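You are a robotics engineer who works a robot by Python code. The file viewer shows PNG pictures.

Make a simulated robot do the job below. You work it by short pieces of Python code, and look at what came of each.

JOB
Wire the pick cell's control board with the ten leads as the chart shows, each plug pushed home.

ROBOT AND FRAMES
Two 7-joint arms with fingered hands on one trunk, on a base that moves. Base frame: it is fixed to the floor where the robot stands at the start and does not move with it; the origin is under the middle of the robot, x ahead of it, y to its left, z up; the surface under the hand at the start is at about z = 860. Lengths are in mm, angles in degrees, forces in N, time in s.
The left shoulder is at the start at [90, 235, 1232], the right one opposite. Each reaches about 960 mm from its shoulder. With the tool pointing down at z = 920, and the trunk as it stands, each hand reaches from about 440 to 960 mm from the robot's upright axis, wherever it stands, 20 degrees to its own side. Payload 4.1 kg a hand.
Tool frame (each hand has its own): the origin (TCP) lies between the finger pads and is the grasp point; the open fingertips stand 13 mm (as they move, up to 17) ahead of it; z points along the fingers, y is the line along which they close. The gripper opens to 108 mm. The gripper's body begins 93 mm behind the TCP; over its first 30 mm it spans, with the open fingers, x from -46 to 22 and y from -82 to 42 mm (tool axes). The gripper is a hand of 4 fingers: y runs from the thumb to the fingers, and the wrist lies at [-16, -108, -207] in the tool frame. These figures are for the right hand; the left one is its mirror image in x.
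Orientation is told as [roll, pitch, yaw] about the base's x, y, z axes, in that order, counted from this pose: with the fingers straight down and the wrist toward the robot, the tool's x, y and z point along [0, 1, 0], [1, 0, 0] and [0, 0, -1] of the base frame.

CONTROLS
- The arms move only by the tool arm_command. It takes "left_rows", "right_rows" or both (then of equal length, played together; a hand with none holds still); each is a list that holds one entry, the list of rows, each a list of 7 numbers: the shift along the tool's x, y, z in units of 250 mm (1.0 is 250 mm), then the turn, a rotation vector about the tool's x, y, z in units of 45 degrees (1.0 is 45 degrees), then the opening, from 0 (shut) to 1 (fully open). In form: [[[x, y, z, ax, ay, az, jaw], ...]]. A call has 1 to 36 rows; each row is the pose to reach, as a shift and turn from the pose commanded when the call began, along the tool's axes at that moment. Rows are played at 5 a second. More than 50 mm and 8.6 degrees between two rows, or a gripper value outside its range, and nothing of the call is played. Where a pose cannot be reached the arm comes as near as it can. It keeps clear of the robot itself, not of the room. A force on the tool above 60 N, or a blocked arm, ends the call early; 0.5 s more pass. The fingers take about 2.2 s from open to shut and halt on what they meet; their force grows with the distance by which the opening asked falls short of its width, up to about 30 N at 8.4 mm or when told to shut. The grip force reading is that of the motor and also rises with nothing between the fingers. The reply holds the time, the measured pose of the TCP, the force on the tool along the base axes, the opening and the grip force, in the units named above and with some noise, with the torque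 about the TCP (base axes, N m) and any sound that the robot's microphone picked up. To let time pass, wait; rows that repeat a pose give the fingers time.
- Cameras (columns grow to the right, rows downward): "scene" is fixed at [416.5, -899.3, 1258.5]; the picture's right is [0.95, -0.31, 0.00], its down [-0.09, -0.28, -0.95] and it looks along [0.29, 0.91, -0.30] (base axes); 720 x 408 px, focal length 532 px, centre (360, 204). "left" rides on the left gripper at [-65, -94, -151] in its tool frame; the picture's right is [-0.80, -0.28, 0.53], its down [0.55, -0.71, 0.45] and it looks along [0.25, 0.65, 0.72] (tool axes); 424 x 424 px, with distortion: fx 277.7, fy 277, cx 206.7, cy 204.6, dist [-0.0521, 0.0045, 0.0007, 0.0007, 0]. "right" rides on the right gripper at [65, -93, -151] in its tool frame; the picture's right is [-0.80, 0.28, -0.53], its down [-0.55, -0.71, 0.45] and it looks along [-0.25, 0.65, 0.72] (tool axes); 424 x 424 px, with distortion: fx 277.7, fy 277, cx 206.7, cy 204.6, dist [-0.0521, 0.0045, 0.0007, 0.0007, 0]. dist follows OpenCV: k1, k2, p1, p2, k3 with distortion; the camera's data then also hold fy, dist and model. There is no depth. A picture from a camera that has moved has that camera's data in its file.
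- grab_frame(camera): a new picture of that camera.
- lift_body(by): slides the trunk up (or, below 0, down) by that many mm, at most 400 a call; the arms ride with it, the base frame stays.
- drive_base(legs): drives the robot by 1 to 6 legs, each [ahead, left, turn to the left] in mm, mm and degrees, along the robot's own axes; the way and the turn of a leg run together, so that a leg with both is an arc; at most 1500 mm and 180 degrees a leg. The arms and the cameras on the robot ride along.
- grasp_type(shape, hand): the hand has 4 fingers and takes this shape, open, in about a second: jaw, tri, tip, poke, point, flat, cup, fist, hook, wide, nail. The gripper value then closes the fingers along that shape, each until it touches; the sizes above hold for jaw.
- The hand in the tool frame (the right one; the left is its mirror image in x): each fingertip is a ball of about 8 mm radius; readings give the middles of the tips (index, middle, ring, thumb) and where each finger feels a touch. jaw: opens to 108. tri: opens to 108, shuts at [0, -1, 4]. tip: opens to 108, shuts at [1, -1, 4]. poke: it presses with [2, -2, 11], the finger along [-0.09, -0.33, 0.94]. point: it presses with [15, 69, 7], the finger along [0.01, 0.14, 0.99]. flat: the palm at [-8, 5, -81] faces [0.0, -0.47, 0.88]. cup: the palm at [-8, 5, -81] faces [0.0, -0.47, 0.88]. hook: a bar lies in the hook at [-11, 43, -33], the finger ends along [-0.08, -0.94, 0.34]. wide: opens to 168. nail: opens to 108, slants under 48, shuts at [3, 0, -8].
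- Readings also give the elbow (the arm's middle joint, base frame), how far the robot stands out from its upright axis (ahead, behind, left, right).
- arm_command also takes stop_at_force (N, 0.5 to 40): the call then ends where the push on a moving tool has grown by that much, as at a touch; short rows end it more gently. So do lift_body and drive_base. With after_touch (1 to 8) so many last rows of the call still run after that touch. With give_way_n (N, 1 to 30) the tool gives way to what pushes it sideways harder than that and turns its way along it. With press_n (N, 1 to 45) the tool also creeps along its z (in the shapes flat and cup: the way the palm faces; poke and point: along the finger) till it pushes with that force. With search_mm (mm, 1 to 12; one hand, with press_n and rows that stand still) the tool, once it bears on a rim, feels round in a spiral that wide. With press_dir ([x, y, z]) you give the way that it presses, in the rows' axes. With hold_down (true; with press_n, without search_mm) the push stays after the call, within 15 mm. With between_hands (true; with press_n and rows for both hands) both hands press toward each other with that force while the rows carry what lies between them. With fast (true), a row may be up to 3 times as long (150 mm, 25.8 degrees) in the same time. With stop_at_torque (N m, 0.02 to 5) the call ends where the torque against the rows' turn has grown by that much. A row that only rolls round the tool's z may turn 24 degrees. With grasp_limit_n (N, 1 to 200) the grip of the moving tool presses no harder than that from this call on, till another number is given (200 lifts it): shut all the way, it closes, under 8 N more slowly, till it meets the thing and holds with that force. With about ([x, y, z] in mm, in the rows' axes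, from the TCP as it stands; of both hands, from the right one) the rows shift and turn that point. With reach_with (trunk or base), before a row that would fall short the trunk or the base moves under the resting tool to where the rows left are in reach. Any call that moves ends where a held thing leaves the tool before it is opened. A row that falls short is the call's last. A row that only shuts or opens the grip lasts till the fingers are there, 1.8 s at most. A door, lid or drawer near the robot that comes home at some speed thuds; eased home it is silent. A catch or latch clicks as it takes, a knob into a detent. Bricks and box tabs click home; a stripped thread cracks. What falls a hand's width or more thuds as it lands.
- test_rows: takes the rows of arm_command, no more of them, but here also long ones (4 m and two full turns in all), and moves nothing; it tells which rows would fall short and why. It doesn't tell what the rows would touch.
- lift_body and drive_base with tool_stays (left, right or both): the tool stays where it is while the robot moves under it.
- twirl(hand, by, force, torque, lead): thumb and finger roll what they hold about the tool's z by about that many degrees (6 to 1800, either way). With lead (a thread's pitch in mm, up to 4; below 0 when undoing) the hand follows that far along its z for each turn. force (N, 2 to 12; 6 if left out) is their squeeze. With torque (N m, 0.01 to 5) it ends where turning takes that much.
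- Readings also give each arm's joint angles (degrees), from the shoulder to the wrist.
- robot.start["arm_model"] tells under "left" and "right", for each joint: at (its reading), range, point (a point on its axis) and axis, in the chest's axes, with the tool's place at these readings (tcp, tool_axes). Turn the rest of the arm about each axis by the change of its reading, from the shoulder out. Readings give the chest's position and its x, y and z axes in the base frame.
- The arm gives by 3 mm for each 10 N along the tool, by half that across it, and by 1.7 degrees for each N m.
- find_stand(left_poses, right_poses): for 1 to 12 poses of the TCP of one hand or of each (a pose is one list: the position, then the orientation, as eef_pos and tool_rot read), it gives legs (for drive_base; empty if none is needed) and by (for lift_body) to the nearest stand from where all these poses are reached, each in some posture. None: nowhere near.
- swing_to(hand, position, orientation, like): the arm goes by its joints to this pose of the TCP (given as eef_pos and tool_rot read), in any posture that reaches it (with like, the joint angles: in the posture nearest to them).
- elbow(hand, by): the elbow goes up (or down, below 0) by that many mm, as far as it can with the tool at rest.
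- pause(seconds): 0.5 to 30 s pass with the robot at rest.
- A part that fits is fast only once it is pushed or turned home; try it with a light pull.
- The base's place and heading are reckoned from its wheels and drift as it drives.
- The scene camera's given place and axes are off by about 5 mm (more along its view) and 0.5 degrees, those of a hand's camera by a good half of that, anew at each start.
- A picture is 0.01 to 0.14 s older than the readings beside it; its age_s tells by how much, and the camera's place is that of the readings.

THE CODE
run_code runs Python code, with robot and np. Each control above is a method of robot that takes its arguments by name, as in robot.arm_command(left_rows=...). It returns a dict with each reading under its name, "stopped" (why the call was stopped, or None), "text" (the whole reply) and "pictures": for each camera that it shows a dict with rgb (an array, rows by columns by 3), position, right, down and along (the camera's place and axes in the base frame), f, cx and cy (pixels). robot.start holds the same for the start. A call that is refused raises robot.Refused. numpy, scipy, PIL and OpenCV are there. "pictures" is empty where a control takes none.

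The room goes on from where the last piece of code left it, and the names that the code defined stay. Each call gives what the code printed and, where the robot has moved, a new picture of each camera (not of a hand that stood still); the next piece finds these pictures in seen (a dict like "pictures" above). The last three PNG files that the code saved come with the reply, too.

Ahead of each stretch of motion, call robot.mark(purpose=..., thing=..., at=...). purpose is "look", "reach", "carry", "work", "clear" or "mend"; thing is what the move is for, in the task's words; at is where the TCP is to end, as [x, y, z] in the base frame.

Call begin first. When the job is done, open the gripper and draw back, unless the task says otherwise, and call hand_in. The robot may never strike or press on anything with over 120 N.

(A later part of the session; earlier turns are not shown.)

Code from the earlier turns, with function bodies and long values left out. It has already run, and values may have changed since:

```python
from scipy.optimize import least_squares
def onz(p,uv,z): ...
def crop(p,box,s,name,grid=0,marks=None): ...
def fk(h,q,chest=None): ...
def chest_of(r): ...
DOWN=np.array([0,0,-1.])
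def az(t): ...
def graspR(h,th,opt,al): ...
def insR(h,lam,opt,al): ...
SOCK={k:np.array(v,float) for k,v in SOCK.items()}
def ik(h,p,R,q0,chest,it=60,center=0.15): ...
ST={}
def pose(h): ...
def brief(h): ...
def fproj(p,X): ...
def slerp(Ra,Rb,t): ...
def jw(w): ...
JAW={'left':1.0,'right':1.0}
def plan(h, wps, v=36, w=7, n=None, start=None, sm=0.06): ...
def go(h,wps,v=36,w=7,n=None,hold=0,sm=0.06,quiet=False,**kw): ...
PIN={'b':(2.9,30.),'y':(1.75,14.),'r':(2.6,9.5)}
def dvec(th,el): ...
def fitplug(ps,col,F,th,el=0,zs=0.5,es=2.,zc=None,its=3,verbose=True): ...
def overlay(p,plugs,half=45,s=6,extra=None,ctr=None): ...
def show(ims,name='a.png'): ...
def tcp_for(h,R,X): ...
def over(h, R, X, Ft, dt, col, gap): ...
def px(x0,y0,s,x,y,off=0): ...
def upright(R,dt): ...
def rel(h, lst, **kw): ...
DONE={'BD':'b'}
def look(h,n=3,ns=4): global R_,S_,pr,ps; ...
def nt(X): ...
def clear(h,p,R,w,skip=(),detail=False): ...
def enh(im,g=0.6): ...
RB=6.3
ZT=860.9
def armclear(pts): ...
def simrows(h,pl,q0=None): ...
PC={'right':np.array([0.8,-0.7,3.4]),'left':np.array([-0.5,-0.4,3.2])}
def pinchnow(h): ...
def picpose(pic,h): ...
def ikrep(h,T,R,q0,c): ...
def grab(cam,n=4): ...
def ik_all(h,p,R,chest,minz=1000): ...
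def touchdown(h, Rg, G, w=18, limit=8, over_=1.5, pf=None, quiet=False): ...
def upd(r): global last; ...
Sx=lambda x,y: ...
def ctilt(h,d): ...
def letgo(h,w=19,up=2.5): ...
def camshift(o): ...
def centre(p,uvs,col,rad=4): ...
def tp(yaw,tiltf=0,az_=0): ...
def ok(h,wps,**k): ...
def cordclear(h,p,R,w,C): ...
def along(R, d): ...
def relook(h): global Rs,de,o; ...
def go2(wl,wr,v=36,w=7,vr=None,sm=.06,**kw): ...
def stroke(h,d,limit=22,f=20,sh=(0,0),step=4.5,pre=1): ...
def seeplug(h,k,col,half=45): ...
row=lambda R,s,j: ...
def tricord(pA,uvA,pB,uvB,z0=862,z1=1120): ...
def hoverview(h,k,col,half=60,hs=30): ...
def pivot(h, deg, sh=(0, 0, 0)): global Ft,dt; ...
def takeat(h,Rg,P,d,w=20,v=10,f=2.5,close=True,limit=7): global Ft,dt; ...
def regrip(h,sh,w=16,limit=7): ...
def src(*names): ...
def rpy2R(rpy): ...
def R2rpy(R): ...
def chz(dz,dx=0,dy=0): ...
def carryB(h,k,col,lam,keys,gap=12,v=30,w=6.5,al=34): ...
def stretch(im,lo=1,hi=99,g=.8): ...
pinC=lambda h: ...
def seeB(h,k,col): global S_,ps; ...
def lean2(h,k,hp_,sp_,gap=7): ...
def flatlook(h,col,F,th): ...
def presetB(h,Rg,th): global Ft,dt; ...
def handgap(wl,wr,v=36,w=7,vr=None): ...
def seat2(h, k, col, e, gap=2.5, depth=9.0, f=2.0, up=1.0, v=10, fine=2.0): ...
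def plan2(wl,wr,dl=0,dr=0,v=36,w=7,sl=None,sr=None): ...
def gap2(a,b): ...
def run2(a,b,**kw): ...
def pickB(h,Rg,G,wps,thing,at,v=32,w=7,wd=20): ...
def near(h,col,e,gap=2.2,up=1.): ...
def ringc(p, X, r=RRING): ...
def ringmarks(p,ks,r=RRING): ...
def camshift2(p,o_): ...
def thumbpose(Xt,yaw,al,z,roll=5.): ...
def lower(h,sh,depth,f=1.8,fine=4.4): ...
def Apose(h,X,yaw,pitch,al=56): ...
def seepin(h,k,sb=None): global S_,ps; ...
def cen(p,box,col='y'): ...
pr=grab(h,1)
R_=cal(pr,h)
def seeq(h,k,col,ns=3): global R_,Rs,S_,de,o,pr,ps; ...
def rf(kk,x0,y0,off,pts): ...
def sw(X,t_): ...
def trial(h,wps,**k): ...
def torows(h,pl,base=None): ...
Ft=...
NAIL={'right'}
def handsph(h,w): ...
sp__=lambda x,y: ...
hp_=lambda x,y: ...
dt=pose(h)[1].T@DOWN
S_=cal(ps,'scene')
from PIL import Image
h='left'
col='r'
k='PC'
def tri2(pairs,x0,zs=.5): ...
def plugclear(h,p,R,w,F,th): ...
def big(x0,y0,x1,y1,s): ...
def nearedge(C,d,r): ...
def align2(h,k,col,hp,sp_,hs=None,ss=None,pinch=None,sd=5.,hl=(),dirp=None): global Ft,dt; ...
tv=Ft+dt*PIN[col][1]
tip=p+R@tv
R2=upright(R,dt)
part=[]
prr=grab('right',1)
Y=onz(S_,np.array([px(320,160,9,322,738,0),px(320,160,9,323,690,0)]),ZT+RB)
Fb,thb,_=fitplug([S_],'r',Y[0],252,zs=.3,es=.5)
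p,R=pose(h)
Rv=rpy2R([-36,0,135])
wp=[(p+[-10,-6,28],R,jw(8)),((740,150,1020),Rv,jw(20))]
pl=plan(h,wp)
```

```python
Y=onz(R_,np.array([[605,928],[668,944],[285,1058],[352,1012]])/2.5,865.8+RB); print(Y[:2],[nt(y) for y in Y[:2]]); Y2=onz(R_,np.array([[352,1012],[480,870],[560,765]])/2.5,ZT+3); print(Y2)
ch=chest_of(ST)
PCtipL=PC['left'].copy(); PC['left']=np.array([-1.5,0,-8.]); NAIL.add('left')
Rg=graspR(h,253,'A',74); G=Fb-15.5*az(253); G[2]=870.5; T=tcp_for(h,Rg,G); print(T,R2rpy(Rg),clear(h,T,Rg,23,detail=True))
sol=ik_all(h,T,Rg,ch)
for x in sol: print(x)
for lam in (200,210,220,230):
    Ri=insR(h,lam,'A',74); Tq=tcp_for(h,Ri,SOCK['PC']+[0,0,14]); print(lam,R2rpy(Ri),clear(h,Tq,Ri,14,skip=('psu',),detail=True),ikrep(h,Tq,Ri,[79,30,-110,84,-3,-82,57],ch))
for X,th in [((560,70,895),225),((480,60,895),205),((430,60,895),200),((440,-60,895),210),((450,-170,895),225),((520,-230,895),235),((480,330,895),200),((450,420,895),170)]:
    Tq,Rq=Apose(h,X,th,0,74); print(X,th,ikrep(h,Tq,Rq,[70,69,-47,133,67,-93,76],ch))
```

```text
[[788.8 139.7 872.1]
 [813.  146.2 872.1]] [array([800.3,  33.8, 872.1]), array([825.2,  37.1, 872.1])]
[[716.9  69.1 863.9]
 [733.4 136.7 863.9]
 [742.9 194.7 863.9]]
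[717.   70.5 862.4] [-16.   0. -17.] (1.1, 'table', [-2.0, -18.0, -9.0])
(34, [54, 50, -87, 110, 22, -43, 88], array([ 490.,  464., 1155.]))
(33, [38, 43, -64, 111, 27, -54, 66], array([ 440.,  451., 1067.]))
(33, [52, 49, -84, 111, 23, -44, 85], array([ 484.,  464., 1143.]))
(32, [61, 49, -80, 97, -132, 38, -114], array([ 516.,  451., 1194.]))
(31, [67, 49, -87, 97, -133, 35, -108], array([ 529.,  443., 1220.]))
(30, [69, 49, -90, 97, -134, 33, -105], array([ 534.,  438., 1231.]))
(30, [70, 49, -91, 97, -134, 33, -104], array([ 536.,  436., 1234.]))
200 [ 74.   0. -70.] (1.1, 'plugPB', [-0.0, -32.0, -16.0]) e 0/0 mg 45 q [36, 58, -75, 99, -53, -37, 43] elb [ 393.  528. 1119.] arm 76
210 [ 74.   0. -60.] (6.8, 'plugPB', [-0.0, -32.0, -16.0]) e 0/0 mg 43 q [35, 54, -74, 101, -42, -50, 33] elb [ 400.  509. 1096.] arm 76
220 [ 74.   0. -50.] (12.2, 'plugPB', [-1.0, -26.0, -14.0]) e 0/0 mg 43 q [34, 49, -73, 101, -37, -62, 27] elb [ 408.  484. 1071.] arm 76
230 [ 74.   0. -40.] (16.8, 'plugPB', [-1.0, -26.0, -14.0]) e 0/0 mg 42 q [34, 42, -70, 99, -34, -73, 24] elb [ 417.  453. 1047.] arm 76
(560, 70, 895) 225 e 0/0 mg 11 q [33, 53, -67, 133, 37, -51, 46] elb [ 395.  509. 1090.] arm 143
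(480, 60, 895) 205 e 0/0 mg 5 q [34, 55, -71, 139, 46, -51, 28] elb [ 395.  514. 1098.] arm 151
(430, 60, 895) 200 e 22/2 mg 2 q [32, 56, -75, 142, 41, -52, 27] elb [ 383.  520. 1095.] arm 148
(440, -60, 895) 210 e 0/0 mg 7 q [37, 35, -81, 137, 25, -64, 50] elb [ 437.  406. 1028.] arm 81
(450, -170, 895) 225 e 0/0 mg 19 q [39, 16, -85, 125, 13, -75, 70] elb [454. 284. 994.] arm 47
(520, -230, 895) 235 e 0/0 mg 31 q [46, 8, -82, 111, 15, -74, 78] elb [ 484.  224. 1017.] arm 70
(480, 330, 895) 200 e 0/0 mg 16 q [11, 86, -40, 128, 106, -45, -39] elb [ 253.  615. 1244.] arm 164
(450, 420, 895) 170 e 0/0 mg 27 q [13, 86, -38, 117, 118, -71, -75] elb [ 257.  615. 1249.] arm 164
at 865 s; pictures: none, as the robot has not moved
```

```python
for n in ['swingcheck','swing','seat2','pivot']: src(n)
Fb=np.array([710.,46,ZT+RB]); thb=253.
Rg=graspR(h,thb,'A',74); G=Fb-15.5*az(thb); G[2]=870.5; T=tcp_for(h,Rg,G); Th=T+[-4,0,48]
q0=np.array(ST['left_joint angles']); q1=ik(h,Th,Rg,[60,50,-95,112,20,-42,95],ch)[0]; print(q1)
for t in np.linspace(0,1,11):
    p_,R__,pts,_=fk(h,q0+(q1-q0)*t,ch); print(p_.round(),R2rpy(R__).round(),clear(h,p_,R__,23,detail=True),round(armclear(pts)))
```

```text
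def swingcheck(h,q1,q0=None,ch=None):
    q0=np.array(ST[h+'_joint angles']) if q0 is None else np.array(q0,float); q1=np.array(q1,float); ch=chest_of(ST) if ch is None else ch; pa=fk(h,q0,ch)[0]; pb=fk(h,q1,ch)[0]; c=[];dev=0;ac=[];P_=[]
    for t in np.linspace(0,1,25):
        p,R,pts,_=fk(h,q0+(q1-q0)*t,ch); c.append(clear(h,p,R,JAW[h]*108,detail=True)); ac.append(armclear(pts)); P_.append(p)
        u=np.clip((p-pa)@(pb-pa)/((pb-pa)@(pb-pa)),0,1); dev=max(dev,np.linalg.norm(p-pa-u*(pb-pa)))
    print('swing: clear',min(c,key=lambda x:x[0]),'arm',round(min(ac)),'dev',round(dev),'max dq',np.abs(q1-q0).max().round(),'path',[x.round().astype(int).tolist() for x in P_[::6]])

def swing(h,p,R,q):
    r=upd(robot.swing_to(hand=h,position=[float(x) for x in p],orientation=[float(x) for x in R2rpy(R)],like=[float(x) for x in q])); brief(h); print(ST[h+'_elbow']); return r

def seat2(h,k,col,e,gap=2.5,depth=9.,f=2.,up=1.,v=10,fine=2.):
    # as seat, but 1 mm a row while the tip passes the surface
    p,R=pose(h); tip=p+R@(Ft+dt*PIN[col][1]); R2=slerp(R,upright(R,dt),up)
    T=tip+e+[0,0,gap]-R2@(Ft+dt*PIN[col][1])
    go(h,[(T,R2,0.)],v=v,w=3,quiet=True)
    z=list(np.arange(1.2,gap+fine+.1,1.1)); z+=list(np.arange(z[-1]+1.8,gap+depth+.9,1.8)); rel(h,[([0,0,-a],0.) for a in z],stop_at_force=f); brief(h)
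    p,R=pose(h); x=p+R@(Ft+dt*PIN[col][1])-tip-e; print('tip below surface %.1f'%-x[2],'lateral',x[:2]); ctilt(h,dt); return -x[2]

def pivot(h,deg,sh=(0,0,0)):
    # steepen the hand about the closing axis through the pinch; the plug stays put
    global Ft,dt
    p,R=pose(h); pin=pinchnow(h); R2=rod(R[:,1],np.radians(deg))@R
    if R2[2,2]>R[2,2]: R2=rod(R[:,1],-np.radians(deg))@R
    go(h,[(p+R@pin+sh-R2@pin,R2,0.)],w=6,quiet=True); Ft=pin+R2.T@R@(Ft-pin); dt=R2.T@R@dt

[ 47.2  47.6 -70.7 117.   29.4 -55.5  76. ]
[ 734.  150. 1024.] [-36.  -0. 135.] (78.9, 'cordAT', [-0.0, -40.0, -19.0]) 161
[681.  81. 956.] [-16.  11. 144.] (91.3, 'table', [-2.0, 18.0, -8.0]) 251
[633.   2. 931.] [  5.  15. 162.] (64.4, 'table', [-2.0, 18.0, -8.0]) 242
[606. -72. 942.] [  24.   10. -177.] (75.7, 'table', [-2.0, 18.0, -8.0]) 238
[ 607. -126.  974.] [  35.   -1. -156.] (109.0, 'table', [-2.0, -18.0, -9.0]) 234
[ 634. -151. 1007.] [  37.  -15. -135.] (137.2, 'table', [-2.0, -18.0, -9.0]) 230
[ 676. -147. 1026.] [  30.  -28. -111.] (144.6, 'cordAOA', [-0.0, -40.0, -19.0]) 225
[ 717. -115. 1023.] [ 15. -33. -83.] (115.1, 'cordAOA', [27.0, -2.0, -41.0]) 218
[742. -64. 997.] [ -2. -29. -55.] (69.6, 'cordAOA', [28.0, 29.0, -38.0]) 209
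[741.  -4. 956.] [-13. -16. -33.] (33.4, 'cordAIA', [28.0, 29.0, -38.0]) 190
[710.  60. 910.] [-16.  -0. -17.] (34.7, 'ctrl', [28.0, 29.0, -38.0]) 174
at 865 s; pictures: none, as the robot has not moved
```

```python
pa=pose(h)[0]; wps=[]
for t in (.2,.4,.55,.7,.85):
    p_,R__,_,_=fk(h,q0+(q1-q0)*t,ch); line=pa+(Th-pa)*t+np.array([-60,-40,45])*np.sin(np.pi*t); wps.append((.35*p_+.65*line,R__,jw(23+40*(1-t)**2)))
wps.append((Th,Rg,jw(23)))
pl=plan(h,wps,w=7.8); print(len(pl),[x[0].round().tolist() for x in pl[::5]],min(clear(h,x[0],x[1],30) for x in pl)); qh=simrows(h,pl)
if ok(h,wps,w=7.8) and qh[5]<0:
    robot.mark(purpose='reach',thing='free plug of the last red lead',at=[float(x) for x in T])
    upd(robot.grasp_type(shape='nail',hand='left')); JAW[h]=min(1,ST['left_opening']/108); print(JAW)
    go(h,wps,w=7.8)
    look(h); show([enh(overlay(R_,[(Fb,dvec(thb,0),col)],half=70,s=6)),enh(overlay(S_,[(Fb,dvec(thb,0),col)],half=30,s=14))])
```

```text
34 [[735.0, 146.0, 1020.0], [688.0, 87.0, 998.0], [659.0, 34.0, 999.0], [653.0, -3.0, 1006.0], [672.0, -10.0, 1003.0], [696.0, 9.0, 977.0], [709.0, 44.0, 932.0]] 34.7
sim: q [69, 52, -100, 116, 21, -41, 103] worst 0 minmarg 14 arm 141 maxstep 7 elbow [ 522.  457. 1236.]
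34 rows: every row is in reach
{'left': 0.9296296296296297, 'right': 0.21296296296296297}
t 872.9 left pos [712.3, 59.1, 912.2] rot [-16.3, -0.1, -16.9] F [-0.2, 0.0, 0.2] T [0.0, -0.02, 0.0] open 23.8 grip 0.0 q [67.0, 52.5, -97.4, 116.5, 21.3, -42.4, 100.4] tips [-1.8, 19.5, -6.7] [-0.5, -20.5, -8.7] stopped None
   >> left joints allow a turn about the tool's z of: [360.0, -110.0]
   err [ 2.  -1.   1.8] ang 0.3
at 873 s; pictures: scene, left, a.png
```

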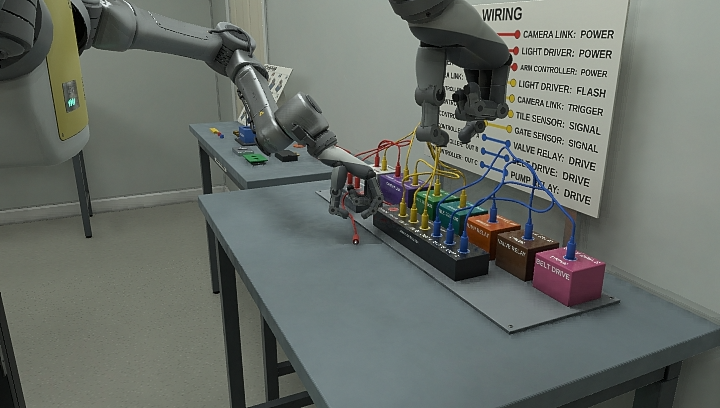

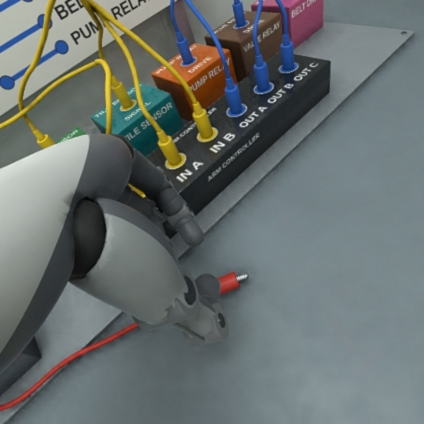

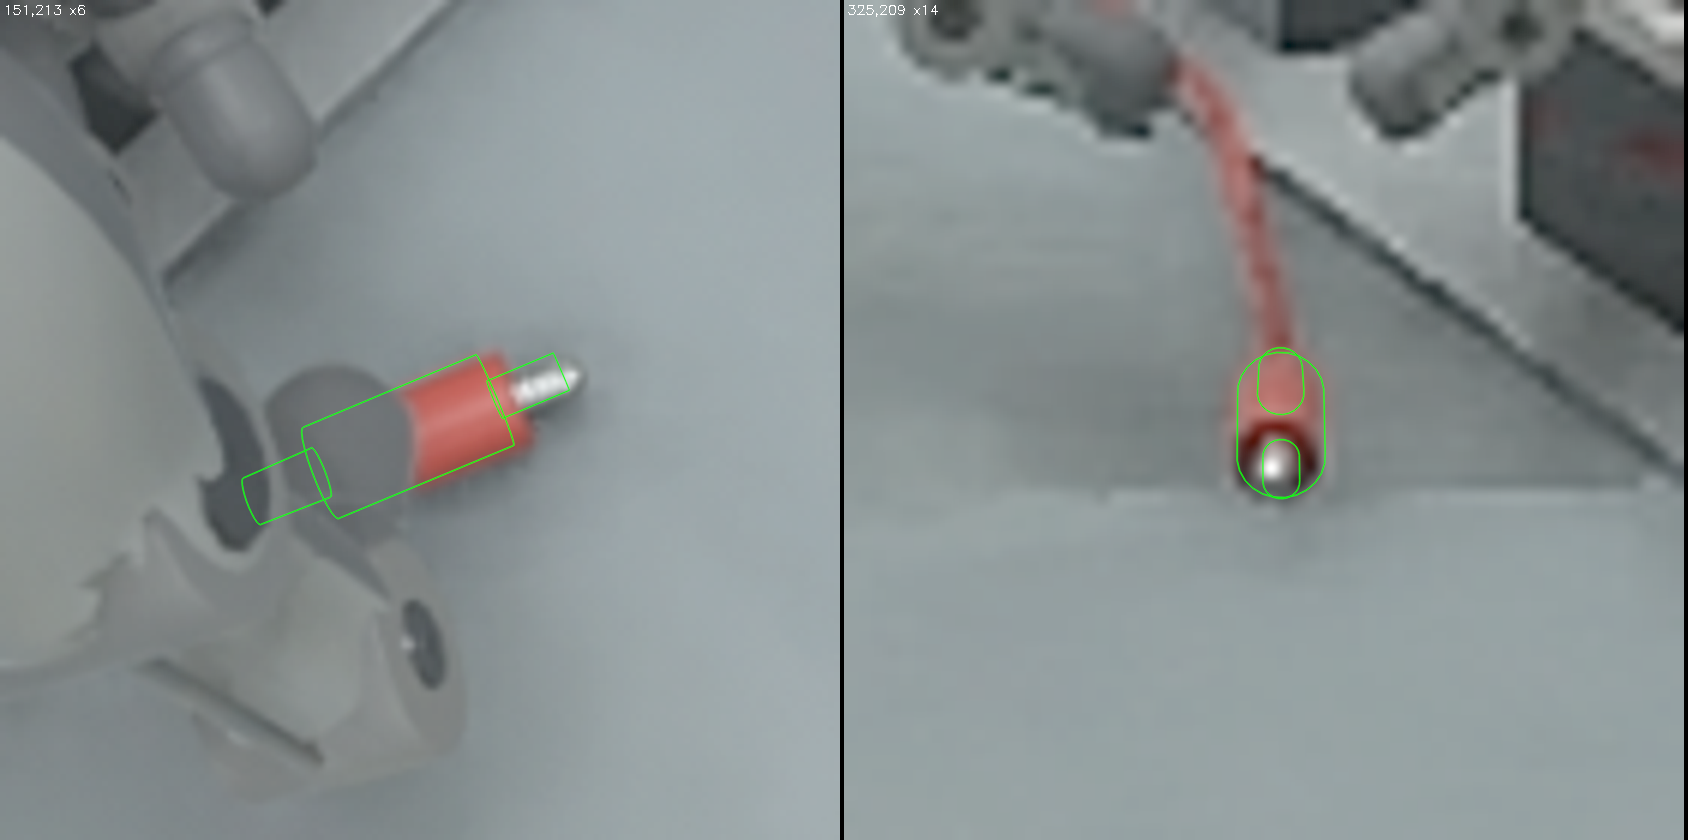

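```python
look(h,n=2,ns=1)
Y=onz(R_,np.array([px(151,213,6,x,y,0) for x,y in [(517,399),(586,374),(413,441)]]),ZT+RB); print(Y,np.degrees(np.arctan2(*(Y[1]-Y[2])[1::-1])),np.linalg.norm(Y[1]-Y[0]))
Fb=Y[0]; thb=253.5; print(picpose(pr,h)[0],pose(h)[0])
Rg=graspR(h,thb,'A',74); G=Fb-15.5*az(thb); G[2]=870.5; T=tcp_for(h,Rg,G)
show([enh(overlay(R_,[(Fb,dvec(thb,0),col)],half=40,s=10))])
dt=Rg.T@az(thb); Ft=PC[h]+Rg.T@(Fb-G); print(dt,Ft)
keys1=[((670,62,905),240,0),((560,55,905),215,0),((475,15,905),205,0),((448,-80,900),215,0),((452,-185,895),226,0)]
keys2=[((490,-130,925),228,15),((560,20,960),226,45),((640,150,985),222,75),((735,215,975),220,90)]
w1=[Apose(h,X,y,pt,74)+(0.,) for X,y,pt in keys1]
Ri=upright(insR(h,220,'A',74),dt); Ti=over(h,Ri,SOCK[k],Ft,dt,col,12)
w2=[Apose(h,X,y,pt,74)+(0.,) for X,y,pt in keys2]+[(Ti,Ri,0.)]
pl=plan(h,w1+w2,v=32,w=6.5,sm=.03); print(len(pl),[clear(h,x[0],x[1],13) for x in pl]); simrows(h,pl); ok(h,w1+w2,v=32,w=6.5,sm=.03)
```

```text
[[708.   43.7 867.2]
 [704.7  34.7 867.2]
 [712.6  57.8 867.2]] -108.7304471947513 9.618633145505424
[711.9  57.5 912.1] [712.3  59.1 912.2]
[-1.   0.   0.3] [-15.5  -0.   -0.6]
36 [36.2, 42.8, 39.3, 36.4, 35.7, 35.6, 35.6, 35.6, 35.5, 35.1, 34.2, 35.4, 38.5, 40.8, 41.3, 41.2, 41.3, 45.0, 54.4, 62.5, 69.2, 75.6, 81.9, 88.0, 93.5, 98.7, 103.6, 108.3, 111.5, 111.0, 97.2, 77.1, 57.1, 42.4, 22.9, 16.0]
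sim: q [87, 42, -144, 108, -15, -84, 77] worst 0 minmarg 3 arm 99 maxstep 7 elbow [ 570.  383. 1301.]
36 rows: every row is in reach
at 873 s; pictures: scene, a.png
```

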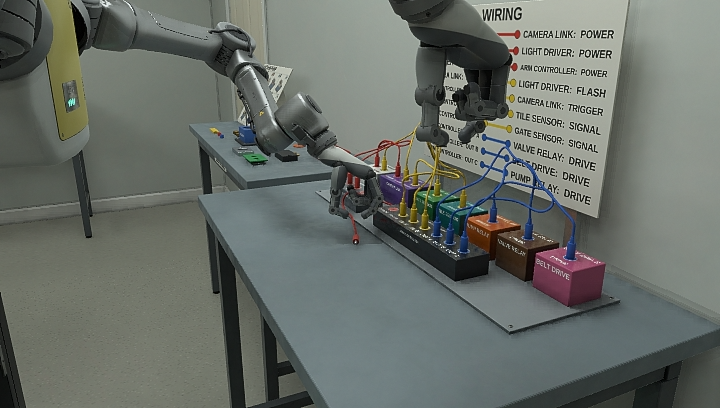

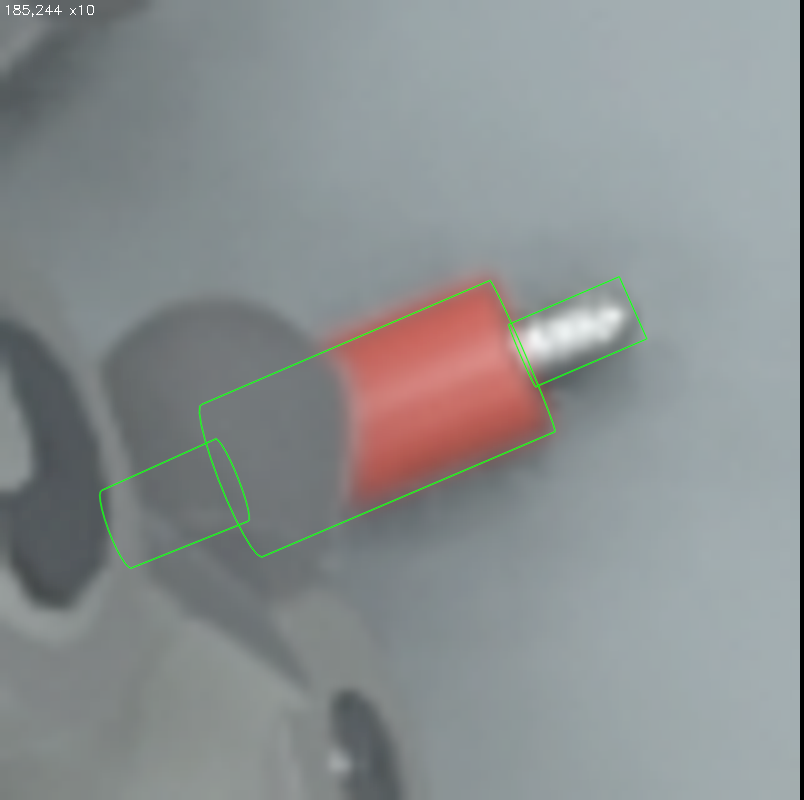

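```python
thb=252.5; Rg=graspR(h,thb,'A',74); G=Fb-15.5*az(thb); G[2]=870.5; T=tcp_for(h,Rg,G); dt=Rg.T@az(thb); Ft=PC[h]+Rg.T@(Fb-G)
touchdown(h,Rg,G,w=23,limit=6,pf=3)
robot.mark(purpose='mend',thing='last red lead: draw its dropped plug out onto the table',at=[float(x) for x in w1[-1][0]])
rel(h,[([0,0,8],0.),([0,0,16],0.)]); print(ST[h+'_touch'],ST[h+'_opening'],ST[h+'_finger_force']); tl=ctilt(h,dt)
if tl is not None:
    go(h,w1,v=30,w=6.5,sm=.04); ctilt(h,dt); look(h,n=1,ns=3)
    show([enh(overlay(R_,[(picpose(pr,h)[0]+picpose(pr,h)[1]@Ft,picpose(pr,h)[1]@dt,col)],half=40,s=10)),enh(crop(S_,(300,180,420,290),7,'c.png'))])
```

```text
down [-0.1 -0.5 -1.2] [0.5, 0.4, 0.6] stop None
t 878.0 left pos [712.1, 59.7, 860.0] rot [-15.6, -0.1, -17.4] F [-0.2, -0.3, 3.3] T [0.0, -0.03, -0.03] open 9.6 grip 6.5 q [62.3, 49.3, -98.0, 110.6, 16.3, -40.1, 100.6] tips [-3.2, 11.2, -7.4] [-0.7, -12.9, -9.5] stopped None
   >> left_touch: [[-2.0, 5.9, -5.8], -, -, [-0.9, -7.0, -7.2]]
   >> left joints allow a turn about the tool's z of: [360.0, -120.0]
moved [-0.7  0.9 -1.3]
contact vec idx [ 1.2 -5.3  1.6] thumb [-0.2  5.9  2.3] touch dist 13.0 tips 24.3
[[-2.2, 6.3, -6.3], None, None, [-1.3, -6.4, -7.0]] 8.9 6.1
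tilt idx 15 thumb 19 mean 17 | axial -0.7 1.3 | touch dist 12.8 tips 24.3
t 882.9 left pos [450.7, -185.8, 889.7] rot [-16.3, -0.4, -43.9] F [-0.7, 0.6, -0.2] T [-0.07, 0.01, 0.02] open 8.5 grip 6.1 q [62.7, 16.6, -102.0, 123.8, 12.3, -65.9, 98.5] tips [-2.9, 10.8, -7.2] [-0.7, -12.9, -9.5] stopped None
   >> left_touch: [[-1.4, 5.5, -5.7], -, -, [-1.0, -6.8, -7.3]]
   >> left joints allow a turn about the tool's z of: [200.0, -90.0]
   err [-0.8 -0.3  2.8] ang 0.5
tilt idx 19 thumb 18 mean 19 | axial -1.0 0.9 | touch dist 12.4 tips 23.9
at 883 s; pictures: scene, left, c.png, a.png
```

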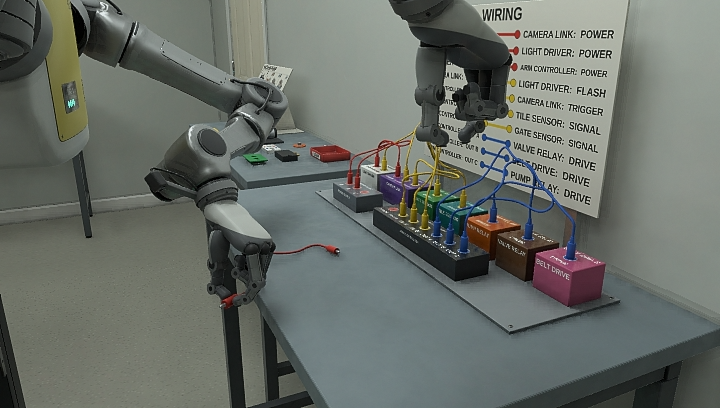

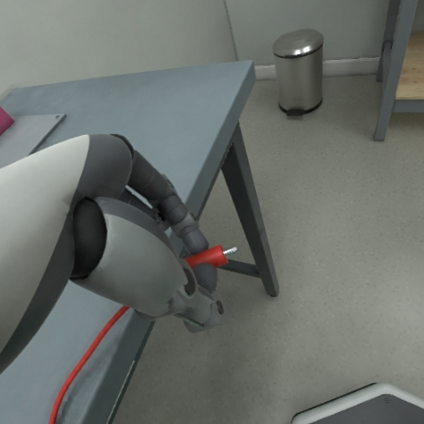

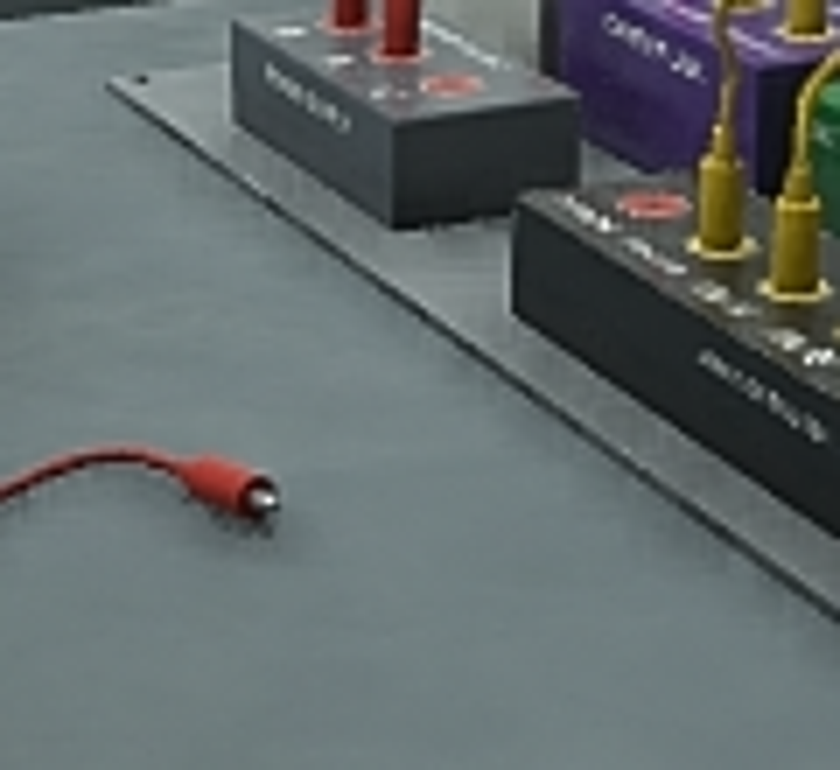

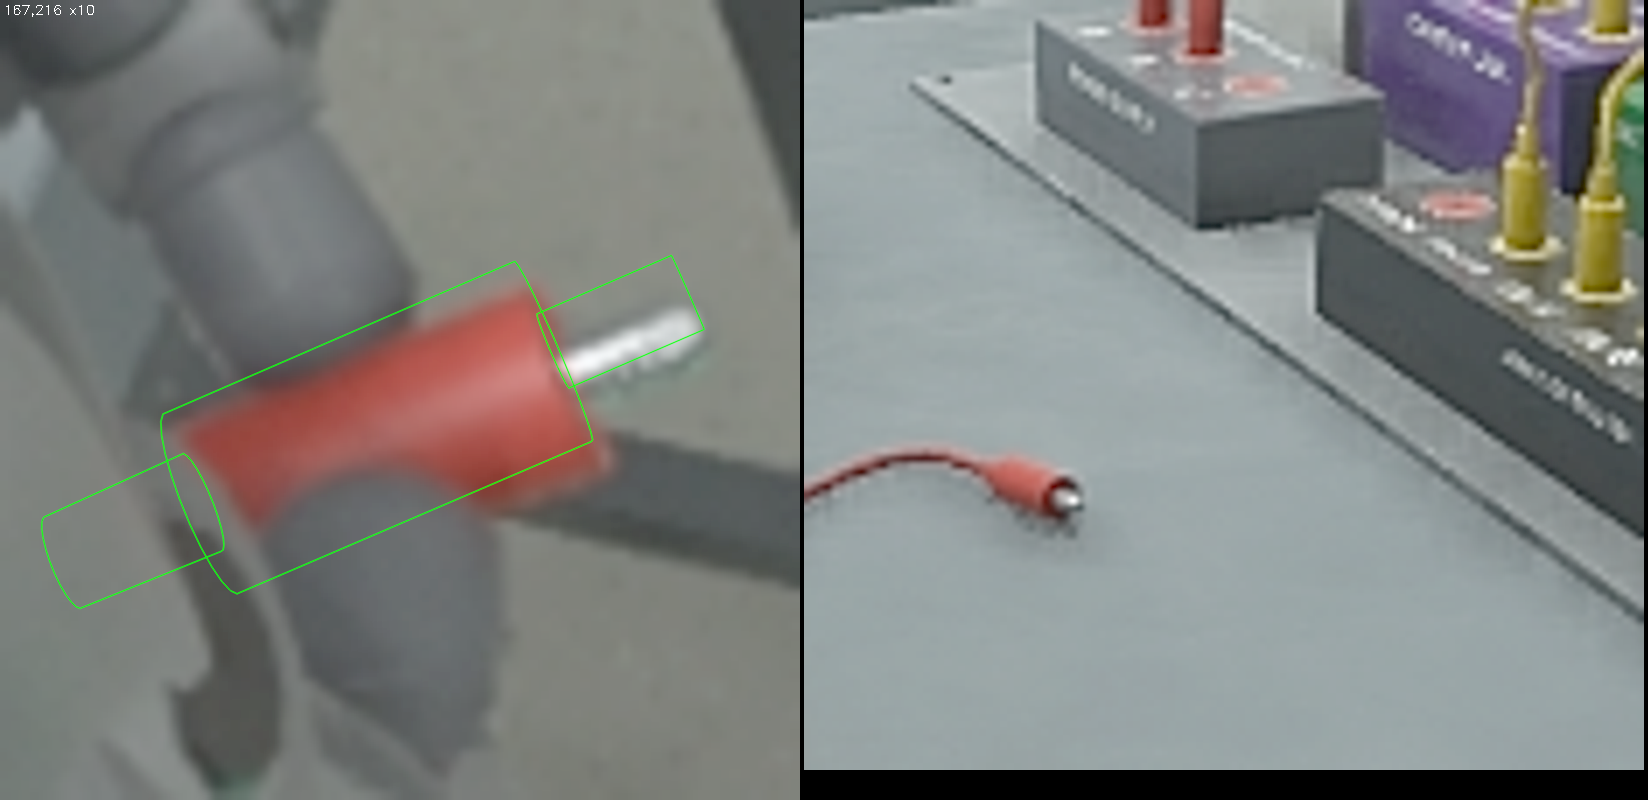

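```python
p,R=picpose(pr,h)
show([enh(overlay(S_,[(p+R@Ft,R@dt,col)],half=20,s=20))])
Y=onz(S_,np.array([px(300,180,7,258,497,0),px(300,180,7,200,473,0)]),ZT+RB); print(Y,np.degrees(np.arctan2(*(Y[0]-Y[1])[1::-1])))
```

```text
[[660.6  10.9 867.2]
 [649.7  32.2 867.2]] -63.10965155643564
at 883 s; pictures: a.png
```

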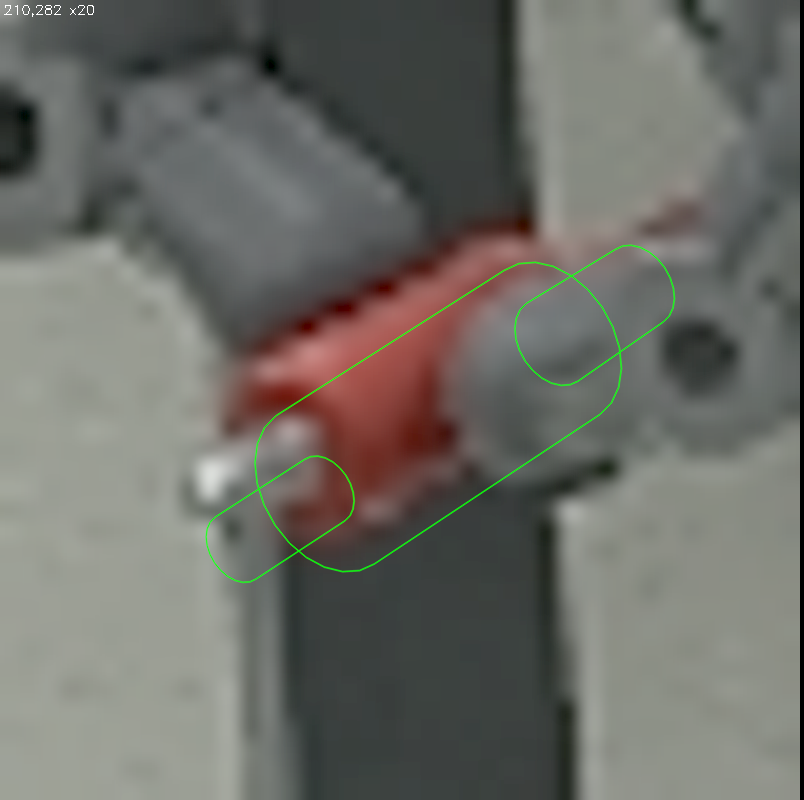

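```python
def fitheld(hp,sp_,hl=(),sl=(),pinch=None,sd=6.,ssd=1.5):
    global Ft,dt
    p,R=picpose(pr,h); a=np.cross(dt,[0,1,0]); a/=np.linalg.norm(a); b=np.cross(dt,a); pin=pinchnow(h) if pinch is None else pinch
    def un(x):
        d=dt+a*np.radians(x[3])+b*np.radians(x[4]); return x[:3],d/np.linalg.norm(d),x[5:7]
    def res(x):
        F,d,of=un(x); o=[(fproj(R_,p+R@(F+d*s))[0]-uv)/sg for s,uv,sg in hp]+[(fproj(S_,p+R@(F+d*s))[0]+of-uv)/sg for s,uv,sg in sp_]
        for cam,L,o2 in ((R_,hl,0),(S_,sl,of)):
            for uv,sg in L:
                A,B=fproj(cam,np.array([p+R@(F-26*d),p+R@F]))+o2; u=(B-A)/np.linalg.norm(B-A); o.append([(u[0]*(uv-A)[1]-u[1]*(uv-A)[0])/sg])
        return np.concatenate(o+[x[3:5]/sd,(F-Ft)/5,of/ssd,np.cross(pin-F,d)/.8])
    s=least_squares(res,np.r_[Ft,0,0,0,0]); Ft,dt,of=un(s.x); print('Ft',Ft,'dt',100*dt,'scene off',of,'turn',s.x[3:5],'sd',np.sqrt(np.diag(np.linalg.inv(s.jac.T@s.jac))),'maxres %.1f'%np.abs(s.fun).max())
fitheld([(0,px(167,216,10,574,378,0),.5),(9.5,px(167,216,10,702,331,0),.7)],[(9.5,px(210,282,20,205,490,0),.6),(0,px(210,282,20,295,452,0),.6)],hl=[(px(167,216,10,400,441,0),.5)],sl=[(px(210,282,20,520,325,0),.6)],pinch=np.array([-1.5,-.4,-6.]))
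Ri=upright(insR(h,220,'A',74),dt); Ti=over(h,Ri,SOCK[k],Ft,dt,col,12); print(R2rpy(Ri),Ti,clear(h,Ti-[0,0,23],Ri,12,skip=('psu',),detail=True))
w2=[Apose(h,X,y,pt,74)+(0.,) for X,y,pt in keys2]+[(Ti,Ri,0.)]
if ok(h,w2,v=32,w=6.5):
    robot.mark(purpose='carry',thing='red plug to POWER SUPPLY: C',at=[float(x) for x in Ti])
    go(h,w2,v=32,w=6.5); ctilt(h,dt); seeq(h,k,col)
```

```text
Ft [-16.1  -2.9  -1.4] dt [-96.2  -8.6  25.9] scene off [ 0.6 -1.3] turn [0.9 5. ] sd [0.4 0.5 0.7 1.9 1.5 0.5 0.6] maxres 1.5
[ 74.9  -4.9 -50. ] [797.3 247.3 943.5] (7.1, 'table', [-65.0, -93.0, -151.0])
21 rows: every row is in reach
t 887.7 left pos [799.8, 247.0, 943.2] rot [75.0, -4.8, -50.3] F [0.1, -0.4, 0.6] T [0.03, 0.01, -0.01] open 7.6 grip 6.7 q [71.6, 50.8, -122.7, 106.4, -27.1, -81.7, 63.8] tips [-3.5, 10.6, -7.9] [-0.7, -12.9, -9.5] stopped None
   >> left_touch: [[-1.2, 5.2, -5.5], -, -, [-1.6, -6.5, -7.0]]
   >> left joints allow a turn about the tool's z of: [220.0, -160.0]
   err [ 2.5 -0.3 -0.3] ang 0.3
tilt idx 28 thumb 19 mean 24 | axial -1.1 1.0 | touch dist 11.8 tips 23.7
left 
de [0. 0. 0.] tip-sock [ 3.  -1.2 14.1]
scene crop [349 164] x20 off 804
at 888 s; pictures: scene, left, c.png, a.png
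```

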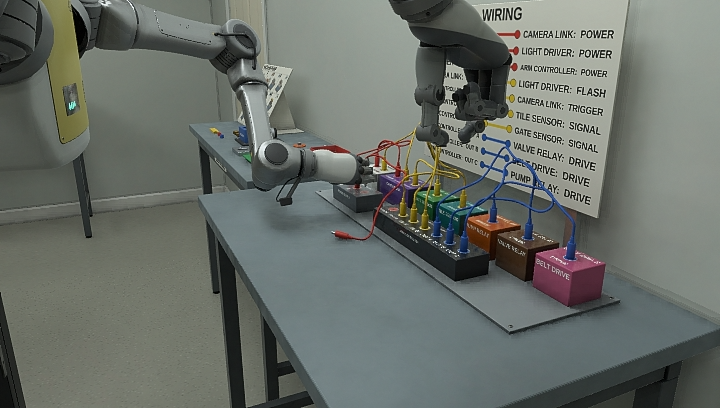

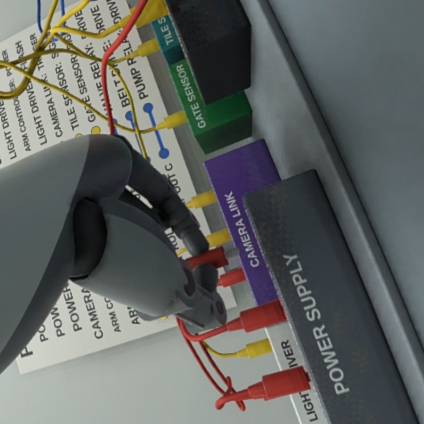

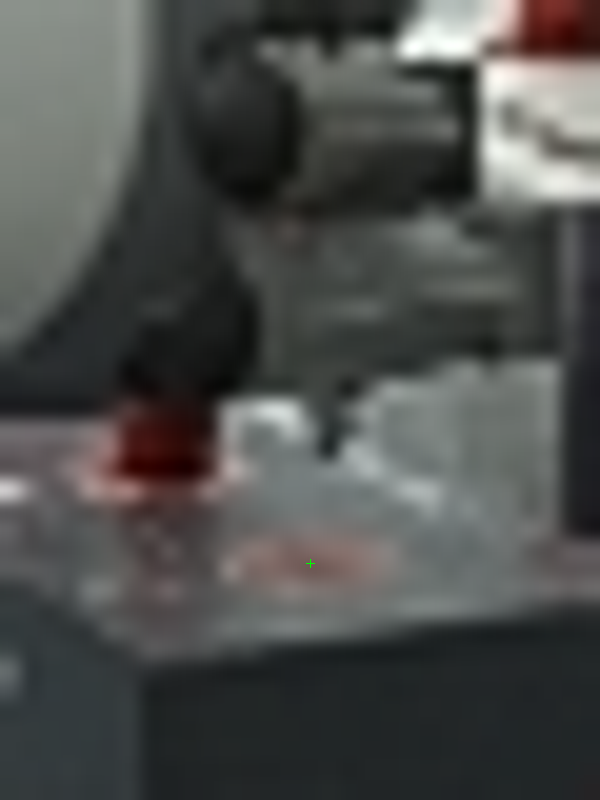

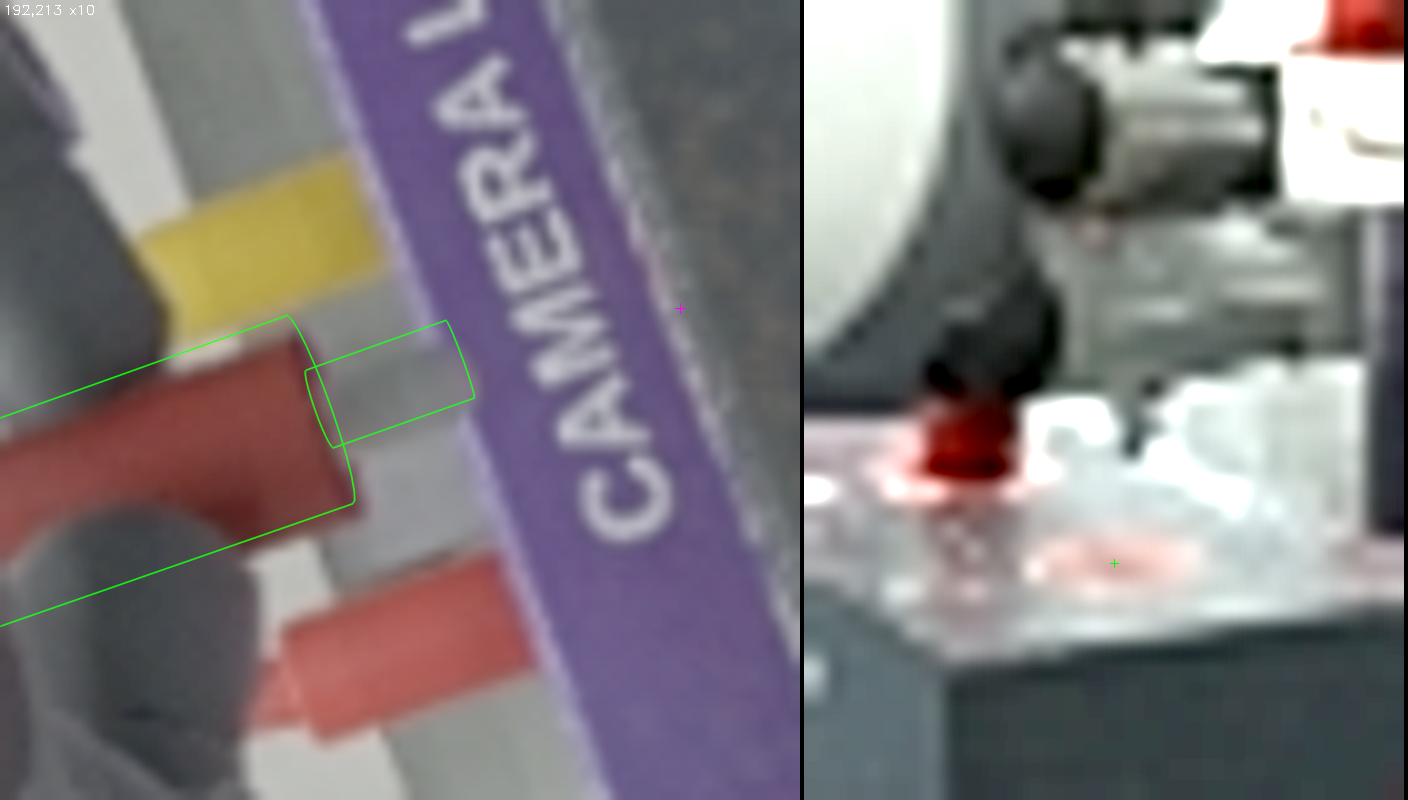

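```python
p,R=picpose(pr,h); print(R_['position'])
P=[(SOCK[a]+[0,0,.6],DOWN,DONE[a]) for a in ('PA','PB','CT','CF','CP')]+[(p+R@Ft,R@dt,col)]
show([enh(overlay(R_,P,half=55,s=9,ctr=SOCK['PC']*.5+SOCK['PB']*.5+[0,0,15],extra=[SOCK['PC']])),stretch(crop(R_,(205,235,260,275),16,'c.png'),1,97)])
```

```text
[619.3 211.5 909.7]
at 888 s; pictures: c.png, a.png
```

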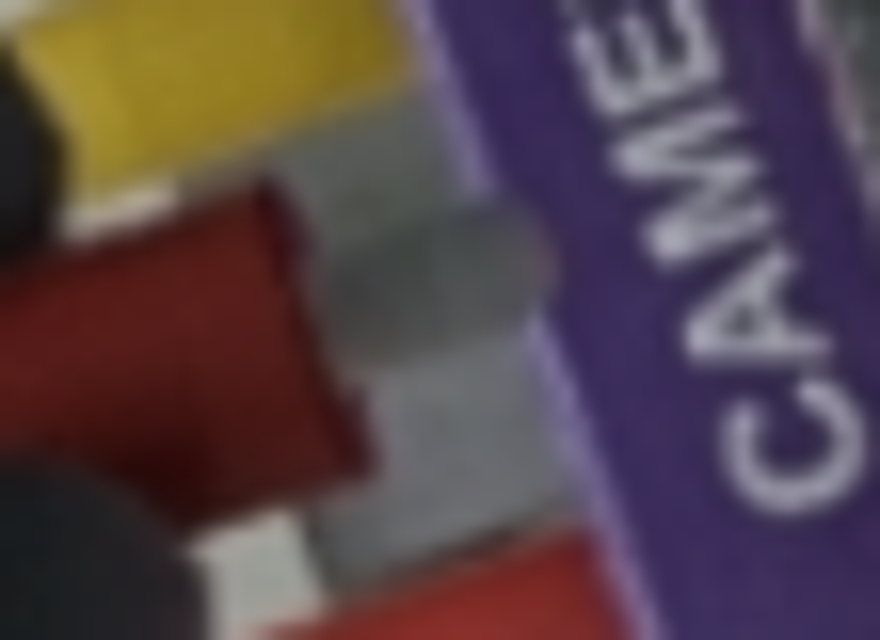

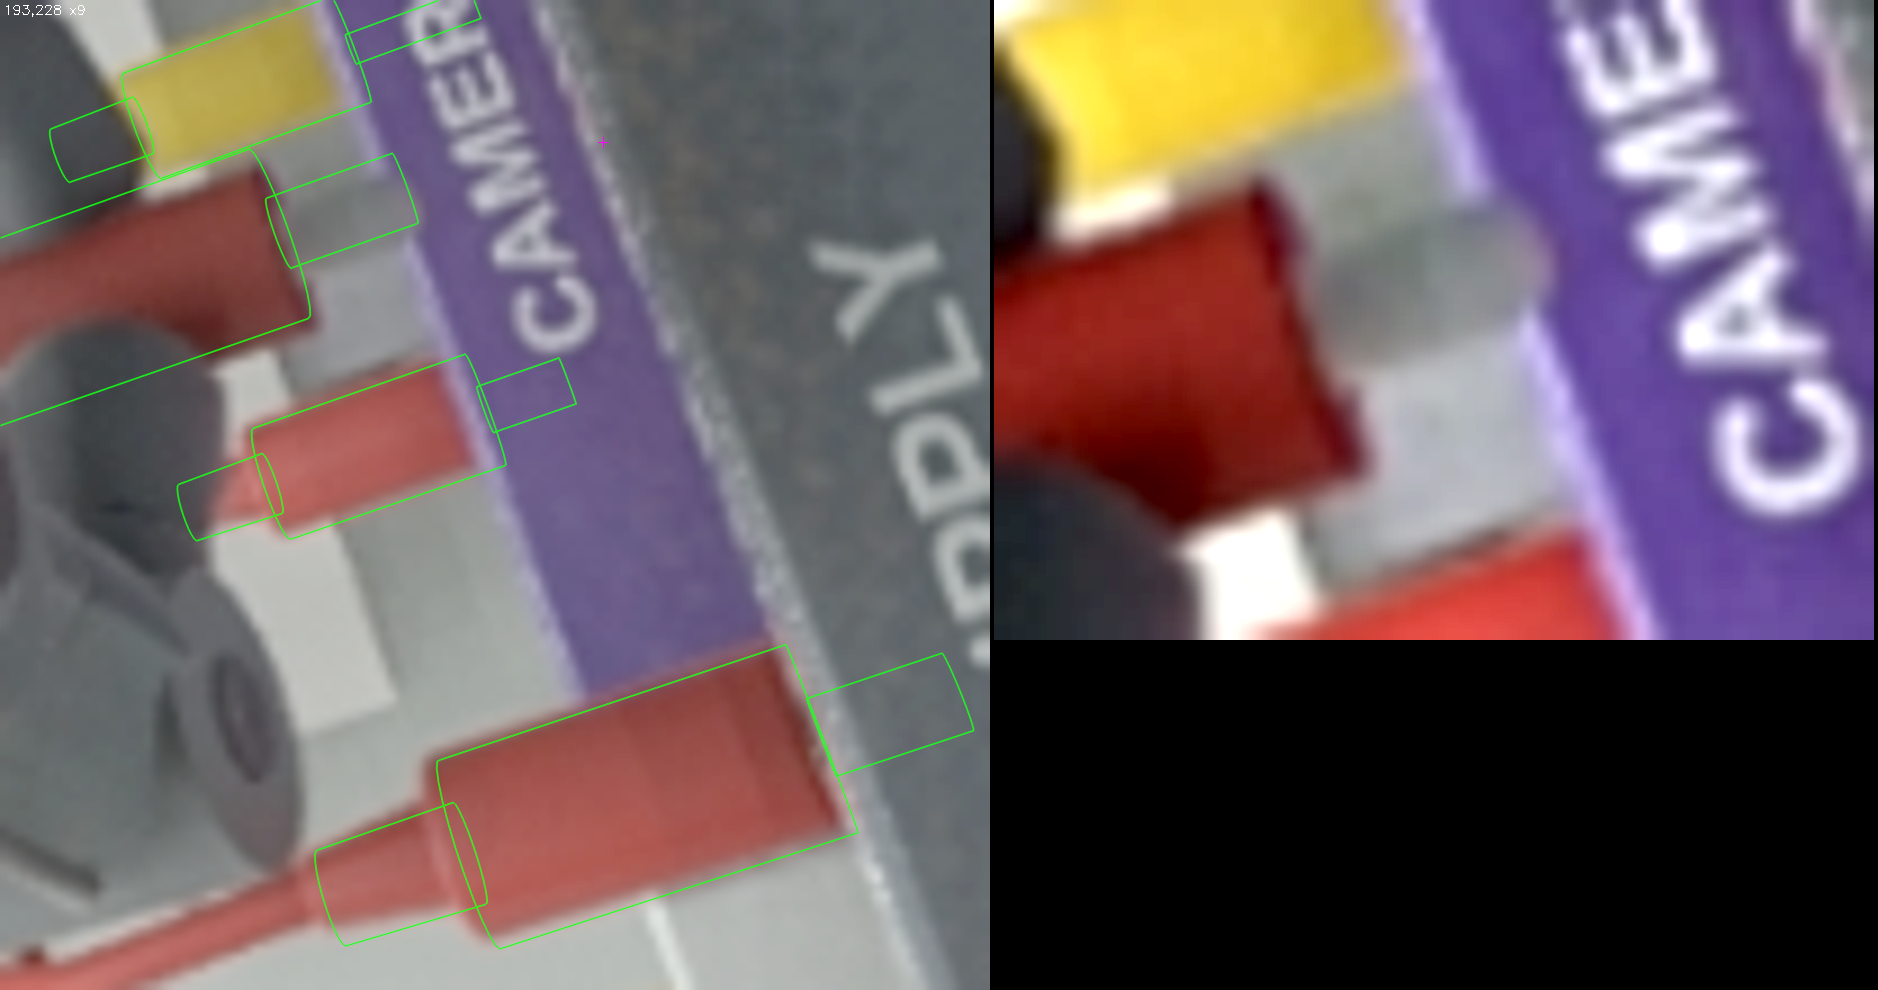

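```python
hs=[(SOCK['PB']+[0,0,.6],px(193,228,9,812,734,0)),(SOCK['PB']+[0,0,25.6],px(193,228,9,457,850,0)),(SOCK['CP']+[0,0,25.6],px(193,228,9,267,480,0))]
e=align2(h,k,col,[(0,px(205,235,16,1319,328,994),.4),(9.5,px(205,235,16,1553,258,994),.5)],[(9.5,px(349,164,20,1136,457,804),np.array([.3,.6]))],hs=hs,ss=px(349,164,20,1114,563,804),hl=[(px(193,228,9,30,335,0),.6)],sd=4,pinch=np.array([-1.5,-.6,-5.5]))
print(Ft,100*dt)
```

```text
e [ -2.9  -1.2 -13. ] sd [0.8 0.4 0.3] dir [ -1.5   3.3 -99.9] delta [ 0.1  0.5 -0.5] maxres 1.8
[ 0.4  0.1 -0.5 -0.2 -0.  -0.4  0.8 -0.3 -0.   0.6 -0.1 -0.4  0.3 -0.1  0.4 -0.  -0.2  0.2  0.1  0.3 -0.4  0.4  0.9  1.8]
[-16.4  -4.1  -0.5] [-95.6 -11.6  26.8]
at 888 s; pictures: none, as the robot has not moved
```

```python
robot.mark(purpose='work',thing='red plug into POWER SUPPLY: C',at=[float(x) for x in pose(h)[0]+e-[0,0,9]])
near(h,col,e,gap=2.6,up=.8); seeq(h,k,col); brief(h)
p,R=picpose(pr,h); P=[(SOCK[a]+[0,0,.6],DOWN,DONE[a]) for a in ('PB',)]+[(p+R@Ft,R@dt,col)]
show([enh(overlay(R_,P,half=55,s=9,ctr=SOCK['PC']*.5+SOCK['PB']*.5+[0,0,15],extra=[SOCK['PC']])),stretch(crop(R_,(205,235,260,275),16,'c.png'),1,97)],'b.png')
```

```text
tilt idx 21 thumb 18 mean 19 | axial -0.2 1.6 | touch dist 12.1 tips 23.7
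left 
de [0. 0. 0.] tip-sock [-0.  -1.2  4.1]
scene crop [349 164] x20 off 804
t 889.1 left pos [796.4, 247.7, 933.6] rot [74.6, -6.3, -50.2] F [-0.4, -0.6, -0.6] T [0.02, 0.01, -0.01] open 7.7 grip 6.8 q [70.0, 50.3, -122.4, 105.3, -28.7, -82.2, 65.4] tips [-3.5, 10.6, -7.9] [-0.7, -12.9, -9.5] stopped None
   >> left_touch: [[-2.1, 4.9, -6.0], -, -, [-2.4, -7.1, -7.1]]
   >> left joints allow a turn about the tool's z of: [220.0, -160.0]
at 889 s; pictures: scene, left, a.png, c.png, b.png
```

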